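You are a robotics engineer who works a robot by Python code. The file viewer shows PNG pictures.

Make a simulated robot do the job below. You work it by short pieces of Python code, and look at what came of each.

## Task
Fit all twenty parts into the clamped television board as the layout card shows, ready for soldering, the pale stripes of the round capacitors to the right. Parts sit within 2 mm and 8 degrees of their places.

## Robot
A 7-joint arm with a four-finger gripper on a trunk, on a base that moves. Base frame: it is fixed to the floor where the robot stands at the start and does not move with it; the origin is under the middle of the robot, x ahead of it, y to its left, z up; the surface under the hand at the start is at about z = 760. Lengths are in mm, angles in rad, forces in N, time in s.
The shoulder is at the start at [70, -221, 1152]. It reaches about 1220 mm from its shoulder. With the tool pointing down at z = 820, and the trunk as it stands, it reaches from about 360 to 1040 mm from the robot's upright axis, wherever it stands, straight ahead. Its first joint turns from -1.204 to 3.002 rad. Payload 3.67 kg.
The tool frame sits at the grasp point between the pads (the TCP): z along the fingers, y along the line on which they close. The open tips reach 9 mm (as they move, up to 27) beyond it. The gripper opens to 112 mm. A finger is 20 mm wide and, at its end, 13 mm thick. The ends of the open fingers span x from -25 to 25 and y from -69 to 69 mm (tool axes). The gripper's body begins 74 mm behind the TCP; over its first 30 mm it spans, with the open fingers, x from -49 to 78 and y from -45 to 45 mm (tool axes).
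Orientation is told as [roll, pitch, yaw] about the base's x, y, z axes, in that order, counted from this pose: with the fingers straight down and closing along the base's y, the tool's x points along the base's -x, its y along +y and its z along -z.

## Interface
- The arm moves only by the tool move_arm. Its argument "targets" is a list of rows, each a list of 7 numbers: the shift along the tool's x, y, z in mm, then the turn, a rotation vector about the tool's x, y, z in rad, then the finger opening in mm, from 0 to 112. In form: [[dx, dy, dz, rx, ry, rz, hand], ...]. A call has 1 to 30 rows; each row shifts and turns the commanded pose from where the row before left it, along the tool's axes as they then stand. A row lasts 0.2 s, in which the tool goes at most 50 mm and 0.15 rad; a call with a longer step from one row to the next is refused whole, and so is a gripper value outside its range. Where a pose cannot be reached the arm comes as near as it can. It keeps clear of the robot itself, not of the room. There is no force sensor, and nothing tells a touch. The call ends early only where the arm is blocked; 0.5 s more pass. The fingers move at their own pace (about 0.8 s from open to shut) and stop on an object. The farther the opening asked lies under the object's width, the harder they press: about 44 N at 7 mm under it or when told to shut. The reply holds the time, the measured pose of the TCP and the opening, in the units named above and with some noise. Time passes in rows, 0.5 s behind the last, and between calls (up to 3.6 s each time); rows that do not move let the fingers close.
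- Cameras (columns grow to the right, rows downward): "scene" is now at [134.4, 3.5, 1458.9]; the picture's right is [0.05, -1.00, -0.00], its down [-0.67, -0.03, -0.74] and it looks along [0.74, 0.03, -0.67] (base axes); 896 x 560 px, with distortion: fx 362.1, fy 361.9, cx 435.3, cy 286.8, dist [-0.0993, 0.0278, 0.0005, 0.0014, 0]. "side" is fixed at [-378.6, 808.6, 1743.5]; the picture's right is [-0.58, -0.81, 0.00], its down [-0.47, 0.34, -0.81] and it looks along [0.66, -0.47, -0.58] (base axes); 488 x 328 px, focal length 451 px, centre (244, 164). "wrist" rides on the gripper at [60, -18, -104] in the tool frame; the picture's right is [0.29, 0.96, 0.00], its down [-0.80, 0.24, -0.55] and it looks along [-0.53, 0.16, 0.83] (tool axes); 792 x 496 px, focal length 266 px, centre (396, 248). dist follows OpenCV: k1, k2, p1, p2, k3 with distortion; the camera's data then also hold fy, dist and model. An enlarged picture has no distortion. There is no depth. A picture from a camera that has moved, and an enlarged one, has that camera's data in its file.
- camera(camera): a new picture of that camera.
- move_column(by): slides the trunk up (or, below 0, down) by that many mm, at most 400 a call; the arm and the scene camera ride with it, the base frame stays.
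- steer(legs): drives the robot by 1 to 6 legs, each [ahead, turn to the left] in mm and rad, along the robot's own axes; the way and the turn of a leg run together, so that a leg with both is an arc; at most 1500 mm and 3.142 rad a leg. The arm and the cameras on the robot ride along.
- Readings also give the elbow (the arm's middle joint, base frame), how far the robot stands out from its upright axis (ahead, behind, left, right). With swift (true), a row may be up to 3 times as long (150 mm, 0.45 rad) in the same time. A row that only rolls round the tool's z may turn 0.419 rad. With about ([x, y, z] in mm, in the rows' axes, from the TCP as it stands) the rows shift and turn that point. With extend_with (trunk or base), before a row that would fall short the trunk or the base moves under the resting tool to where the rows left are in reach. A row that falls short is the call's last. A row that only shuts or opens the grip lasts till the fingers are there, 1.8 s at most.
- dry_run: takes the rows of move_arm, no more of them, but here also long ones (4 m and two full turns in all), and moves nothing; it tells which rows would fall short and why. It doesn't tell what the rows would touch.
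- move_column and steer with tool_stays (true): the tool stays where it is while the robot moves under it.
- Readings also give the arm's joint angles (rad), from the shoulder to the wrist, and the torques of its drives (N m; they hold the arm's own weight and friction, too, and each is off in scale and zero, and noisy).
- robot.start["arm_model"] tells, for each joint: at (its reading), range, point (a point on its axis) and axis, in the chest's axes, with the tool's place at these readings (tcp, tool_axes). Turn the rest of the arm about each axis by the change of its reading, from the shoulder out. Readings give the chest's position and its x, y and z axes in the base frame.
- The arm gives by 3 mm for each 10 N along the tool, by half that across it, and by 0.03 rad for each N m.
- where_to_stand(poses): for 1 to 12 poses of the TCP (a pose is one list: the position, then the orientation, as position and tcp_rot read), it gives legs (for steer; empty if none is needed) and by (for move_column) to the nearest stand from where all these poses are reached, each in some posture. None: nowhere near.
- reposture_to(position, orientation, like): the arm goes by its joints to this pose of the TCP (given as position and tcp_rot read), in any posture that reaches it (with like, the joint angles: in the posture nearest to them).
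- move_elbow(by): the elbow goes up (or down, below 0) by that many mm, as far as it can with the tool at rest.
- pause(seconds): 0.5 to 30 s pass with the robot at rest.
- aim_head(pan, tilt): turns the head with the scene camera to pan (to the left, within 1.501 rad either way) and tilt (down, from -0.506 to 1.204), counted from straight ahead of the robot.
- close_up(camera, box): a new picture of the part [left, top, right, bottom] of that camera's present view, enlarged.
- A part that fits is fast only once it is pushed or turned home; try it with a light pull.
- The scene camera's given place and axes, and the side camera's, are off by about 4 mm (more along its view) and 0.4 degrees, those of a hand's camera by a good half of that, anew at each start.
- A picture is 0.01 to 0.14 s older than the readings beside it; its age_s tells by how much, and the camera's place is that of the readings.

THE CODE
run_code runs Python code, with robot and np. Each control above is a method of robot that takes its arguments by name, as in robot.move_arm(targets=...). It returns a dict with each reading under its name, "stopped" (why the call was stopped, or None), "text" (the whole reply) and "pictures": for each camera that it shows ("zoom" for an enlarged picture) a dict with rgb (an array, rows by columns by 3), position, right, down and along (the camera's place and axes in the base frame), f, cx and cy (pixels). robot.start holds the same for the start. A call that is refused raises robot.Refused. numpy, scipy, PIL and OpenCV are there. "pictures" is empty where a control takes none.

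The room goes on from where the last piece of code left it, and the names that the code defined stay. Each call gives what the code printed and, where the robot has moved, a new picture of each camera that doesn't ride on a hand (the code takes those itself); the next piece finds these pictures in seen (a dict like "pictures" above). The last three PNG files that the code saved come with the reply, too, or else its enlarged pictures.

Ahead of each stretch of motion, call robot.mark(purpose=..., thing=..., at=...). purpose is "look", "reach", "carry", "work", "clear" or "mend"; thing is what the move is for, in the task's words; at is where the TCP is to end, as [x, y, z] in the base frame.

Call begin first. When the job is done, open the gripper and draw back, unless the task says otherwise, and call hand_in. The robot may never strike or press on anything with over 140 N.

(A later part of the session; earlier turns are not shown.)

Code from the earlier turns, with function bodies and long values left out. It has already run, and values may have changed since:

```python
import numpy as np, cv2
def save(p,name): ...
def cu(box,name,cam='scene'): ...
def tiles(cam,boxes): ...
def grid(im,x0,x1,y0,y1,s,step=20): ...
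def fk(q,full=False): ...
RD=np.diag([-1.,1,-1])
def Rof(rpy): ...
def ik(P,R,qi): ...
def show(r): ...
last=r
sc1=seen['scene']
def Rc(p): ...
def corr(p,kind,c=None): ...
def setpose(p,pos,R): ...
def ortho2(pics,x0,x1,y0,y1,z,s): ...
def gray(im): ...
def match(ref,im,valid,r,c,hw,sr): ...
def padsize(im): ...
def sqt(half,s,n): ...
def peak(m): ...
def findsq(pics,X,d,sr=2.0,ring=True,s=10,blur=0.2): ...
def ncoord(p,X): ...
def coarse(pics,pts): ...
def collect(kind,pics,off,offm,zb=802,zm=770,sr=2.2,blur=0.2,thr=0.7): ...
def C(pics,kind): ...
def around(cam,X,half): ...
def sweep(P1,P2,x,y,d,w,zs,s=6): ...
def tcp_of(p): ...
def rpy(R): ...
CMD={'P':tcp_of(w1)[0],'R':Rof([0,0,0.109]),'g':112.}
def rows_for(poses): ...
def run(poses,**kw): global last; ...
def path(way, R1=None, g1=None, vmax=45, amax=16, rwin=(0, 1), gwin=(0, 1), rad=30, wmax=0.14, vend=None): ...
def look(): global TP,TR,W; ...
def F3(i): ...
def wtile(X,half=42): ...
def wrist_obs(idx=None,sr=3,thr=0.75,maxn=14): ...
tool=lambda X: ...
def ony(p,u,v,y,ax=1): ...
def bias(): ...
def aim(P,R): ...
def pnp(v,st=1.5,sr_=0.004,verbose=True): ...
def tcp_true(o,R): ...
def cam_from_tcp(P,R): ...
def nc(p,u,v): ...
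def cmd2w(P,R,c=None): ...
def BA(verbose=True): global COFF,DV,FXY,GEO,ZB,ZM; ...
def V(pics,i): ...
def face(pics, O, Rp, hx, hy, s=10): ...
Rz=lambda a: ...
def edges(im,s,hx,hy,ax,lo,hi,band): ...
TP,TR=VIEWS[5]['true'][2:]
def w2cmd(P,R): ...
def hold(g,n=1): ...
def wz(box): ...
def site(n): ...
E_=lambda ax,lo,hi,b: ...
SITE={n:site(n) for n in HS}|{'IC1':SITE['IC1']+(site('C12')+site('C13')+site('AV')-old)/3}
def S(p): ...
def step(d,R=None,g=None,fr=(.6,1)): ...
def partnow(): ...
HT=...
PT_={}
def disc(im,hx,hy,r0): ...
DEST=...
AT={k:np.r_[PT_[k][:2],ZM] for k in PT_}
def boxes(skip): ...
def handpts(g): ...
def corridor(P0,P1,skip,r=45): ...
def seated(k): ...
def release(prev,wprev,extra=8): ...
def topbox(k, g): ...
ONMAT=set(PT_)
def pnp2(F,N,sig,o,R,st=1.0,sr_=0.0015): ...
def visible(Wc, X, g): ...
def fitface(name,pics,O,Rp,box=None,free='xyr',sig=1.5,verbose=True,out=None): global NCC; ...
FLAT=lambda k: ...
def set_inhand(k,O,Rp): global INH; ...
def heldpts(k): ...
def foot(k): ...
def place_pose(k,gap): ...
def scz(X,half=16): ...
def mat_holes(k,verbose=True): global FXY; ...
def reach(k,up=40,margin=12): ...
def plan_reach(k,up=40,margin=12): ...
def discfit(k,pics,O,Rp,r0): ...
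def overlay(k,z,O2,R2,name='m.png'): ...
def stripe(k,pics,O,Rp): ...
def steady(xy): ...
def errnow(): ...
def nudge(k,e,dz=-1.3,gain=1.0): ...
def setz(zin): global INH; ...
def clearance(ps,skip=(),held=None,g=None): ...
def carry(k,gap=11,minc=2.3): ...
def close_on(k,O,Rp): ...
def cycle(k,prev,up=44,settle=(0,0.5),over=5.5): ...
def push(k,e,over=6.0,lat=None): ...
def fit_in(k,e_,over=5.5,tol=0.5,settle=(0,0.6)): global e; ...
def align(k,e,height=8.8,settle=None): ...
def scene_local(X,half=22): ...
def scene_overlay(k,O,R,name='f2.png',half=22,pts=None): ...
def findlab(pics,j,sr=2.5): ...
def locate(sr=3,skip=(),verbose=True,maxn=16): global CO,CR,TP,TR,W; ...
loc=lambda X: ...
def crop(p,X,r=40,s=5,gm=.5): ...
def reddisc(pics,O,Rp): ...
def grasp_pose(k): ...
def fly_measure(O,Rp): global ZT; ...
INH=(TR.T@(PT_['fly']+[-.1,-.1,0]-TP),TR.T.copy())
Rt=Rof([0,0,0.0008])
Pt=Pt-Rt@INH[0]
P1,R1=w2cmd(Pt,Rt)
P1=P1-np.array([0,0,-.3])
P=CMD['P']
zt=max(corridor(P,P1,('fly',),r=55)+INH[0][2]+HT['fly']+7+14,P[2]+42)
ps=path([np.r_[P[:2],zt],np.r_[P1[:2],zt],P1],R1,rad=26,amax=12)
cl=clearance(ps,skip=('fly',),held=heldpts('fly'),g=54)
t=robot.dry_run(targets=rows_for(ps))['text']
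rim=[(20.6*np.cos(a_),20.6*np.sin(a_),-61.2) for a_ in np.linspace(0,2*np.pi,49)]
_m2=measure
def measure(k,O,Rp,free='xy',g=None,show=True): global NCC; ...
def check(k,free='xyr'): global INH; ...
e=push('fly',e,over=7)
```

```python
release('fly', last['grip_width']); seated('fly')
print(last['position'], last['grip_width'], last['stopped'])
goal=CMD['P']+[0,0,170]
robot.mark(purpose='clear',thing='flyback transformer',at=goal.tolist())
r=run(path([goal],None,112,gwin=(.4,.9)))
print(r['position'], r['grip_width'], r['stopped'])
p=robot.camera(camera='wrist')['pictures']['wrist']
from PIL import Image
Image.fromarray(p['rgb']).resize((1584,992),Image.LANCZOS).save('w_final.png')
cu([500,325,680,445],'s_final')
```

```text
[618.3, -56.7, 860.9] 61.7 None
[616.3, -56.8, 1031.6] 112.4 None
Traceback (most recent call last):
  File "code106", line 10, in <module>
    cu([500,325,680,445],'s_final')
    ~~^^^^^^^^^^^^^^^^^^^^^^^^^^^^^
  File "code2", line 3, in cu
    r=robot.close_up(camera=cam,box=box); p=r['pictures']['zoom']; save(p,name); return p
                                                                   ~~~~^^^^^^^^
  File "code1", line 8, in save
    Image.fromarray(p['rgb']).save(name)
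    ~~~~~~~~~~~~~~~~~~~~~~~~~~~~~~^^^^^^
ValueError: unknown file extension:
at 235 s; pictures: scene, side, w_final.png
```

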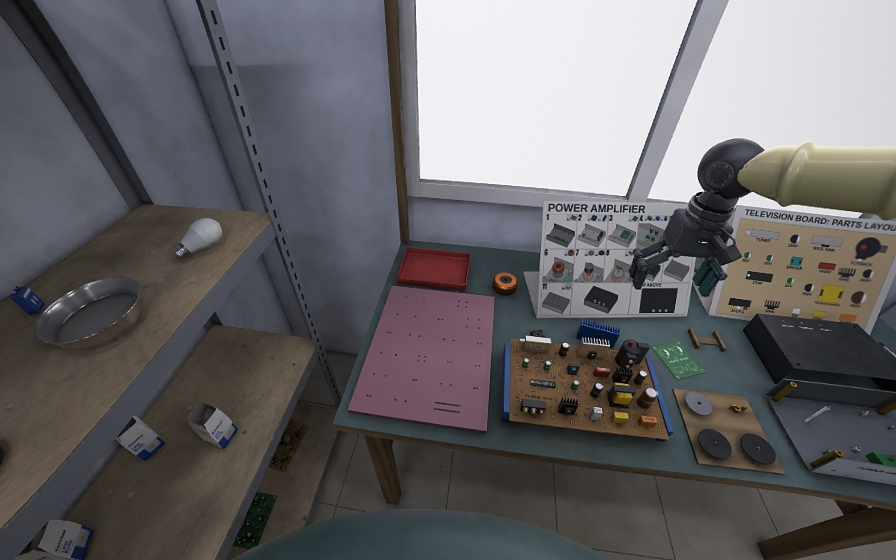

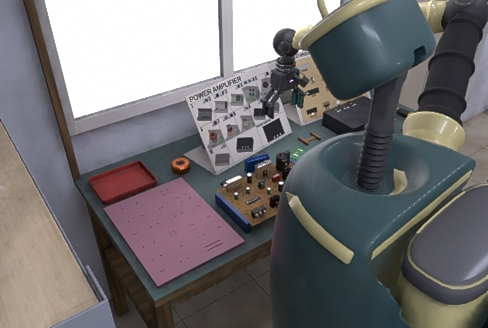

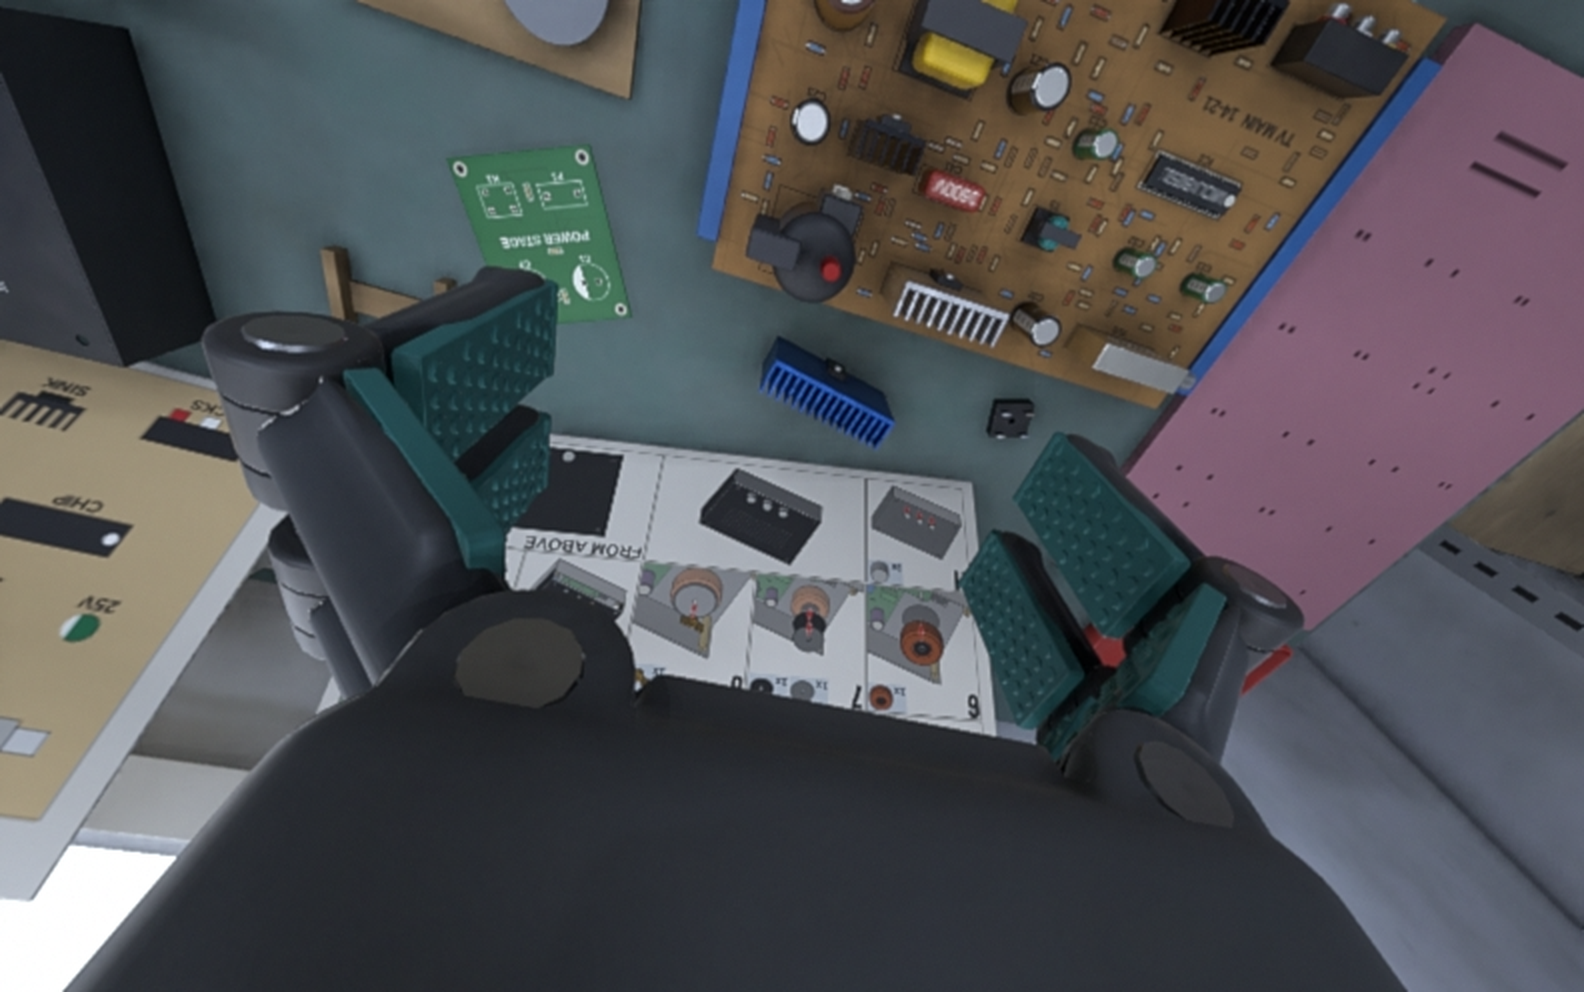

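```python
a=cu([500,325,680,445],'s_final.png')
b=cu([700,200,896,335],'card_final.png')
c=cu([340,0,740,230],'w_final2.png','wrist')
print(a['rgb'].shape,b['rgb'].shape,c['rgb'].shape)
```

```text
(563, 896, 3) (563, 896, 3) (496, 792, 3)
at 235 s; pictures: s_final.png, card_final.png, w_final2.png
```

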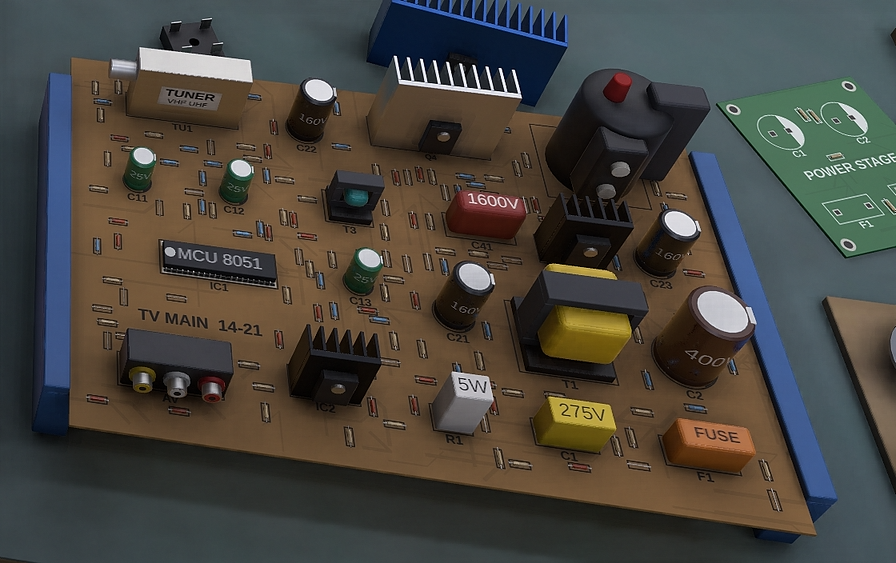

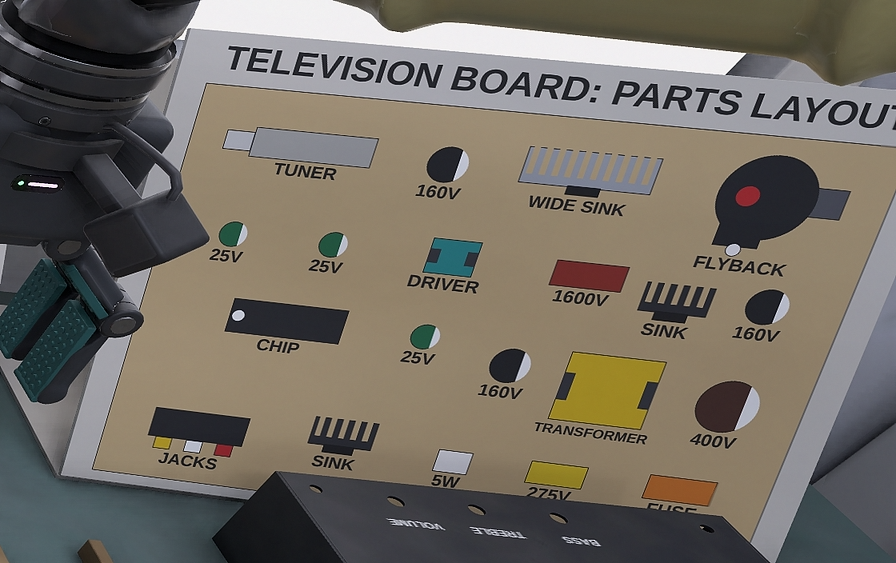

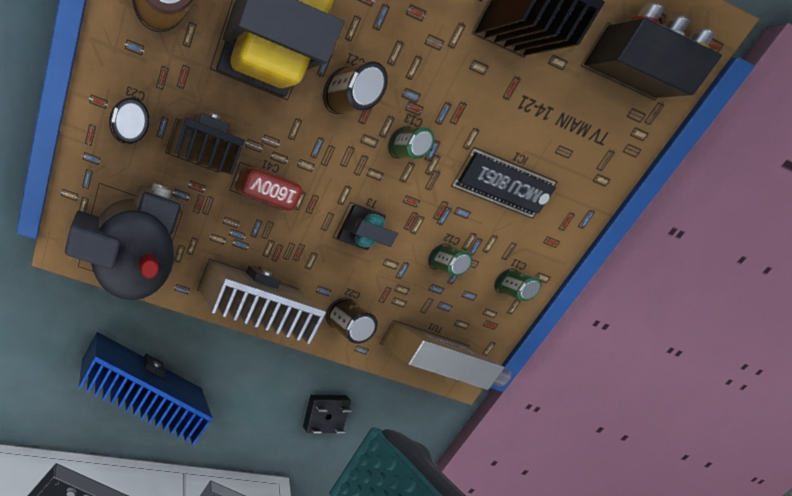

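```python
ims=[]
for box in ([510,330,590,380],[580,330,660,380],[510,380,590,430],[584,380,664,430]):
    ims.append(robot.close_up(camera='scene',box=box)['pictures']['zoom']['rgb'])
h=min(i.shape[0] for i in ims); w=min(i.shape[1] for i in ims)
ims=[i[:h,:w] for i in ims]
Image.fromarray(np.vstack([np.hstack(ims[:2]),np.hstack(ims[2:])])).save('quad.png')
s0=robot.start['pictures']['side']['rgb']; s1=robot.camera(camera='side')['pictures']['side']['rgb']
Image.fromarray(np.hstack([s0,s1])).resize((1952,656),Image.LANCZOS).save('side_cmp.png')
now=robot.camera(camera='scene')['pictures']['scene']
print(sc1['position'],now['position'])
A=sc1['rgb'][190:510,340:896]; B=now['rgb'][190:510,340:896]
Image.fromarray(np.vstack([A,B])).resize((1112,1280),Image.LANCZOS).save('scene_cmp.png')
```

```text
[  71.7  304.3 1458.9] [  71.8  304.  1458.6]
at 235 s; pictures: quad.png, side_cmp.png, scene_cmp.png
```

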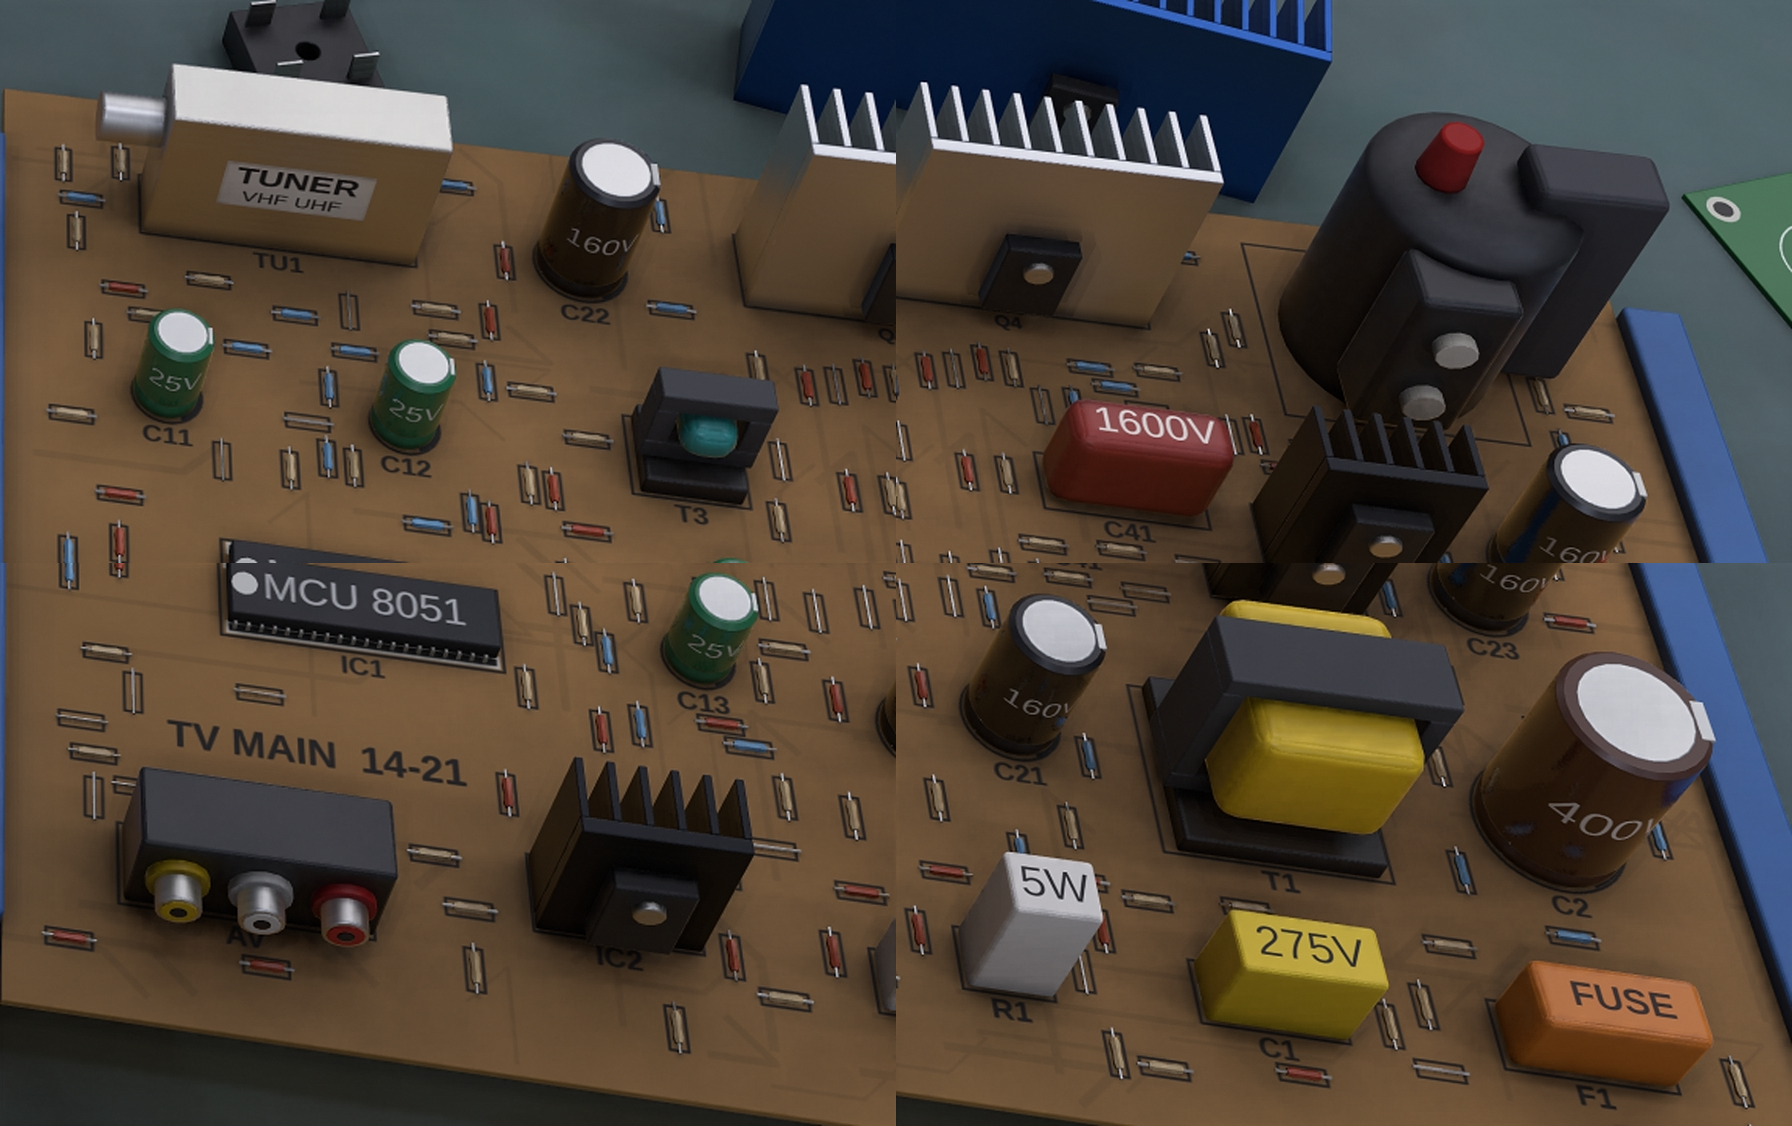

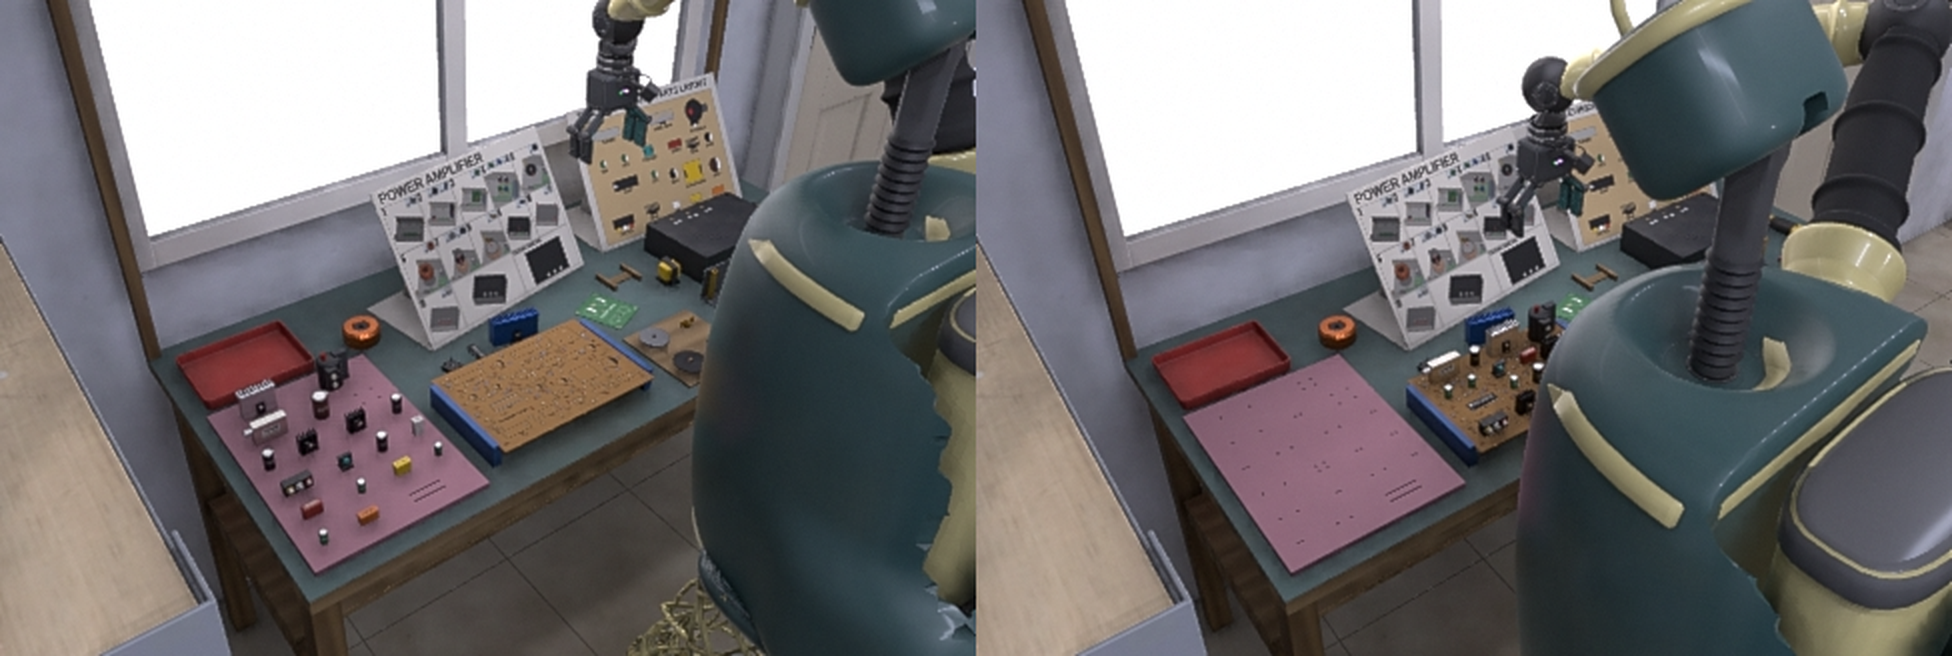

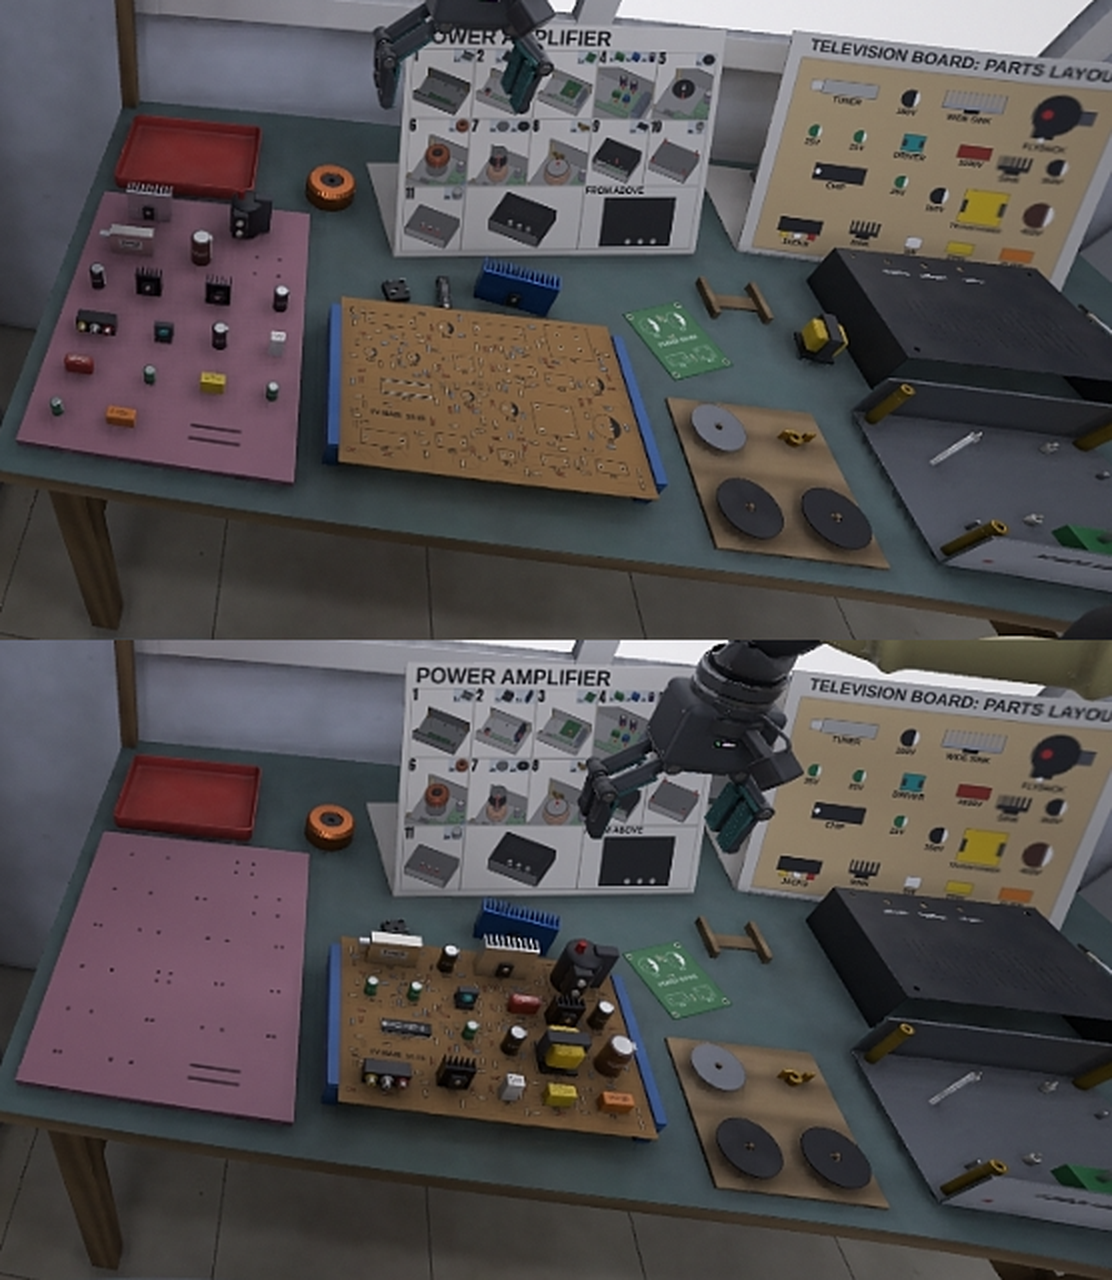

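Request:
hand_in()

```text
Handed in.
```

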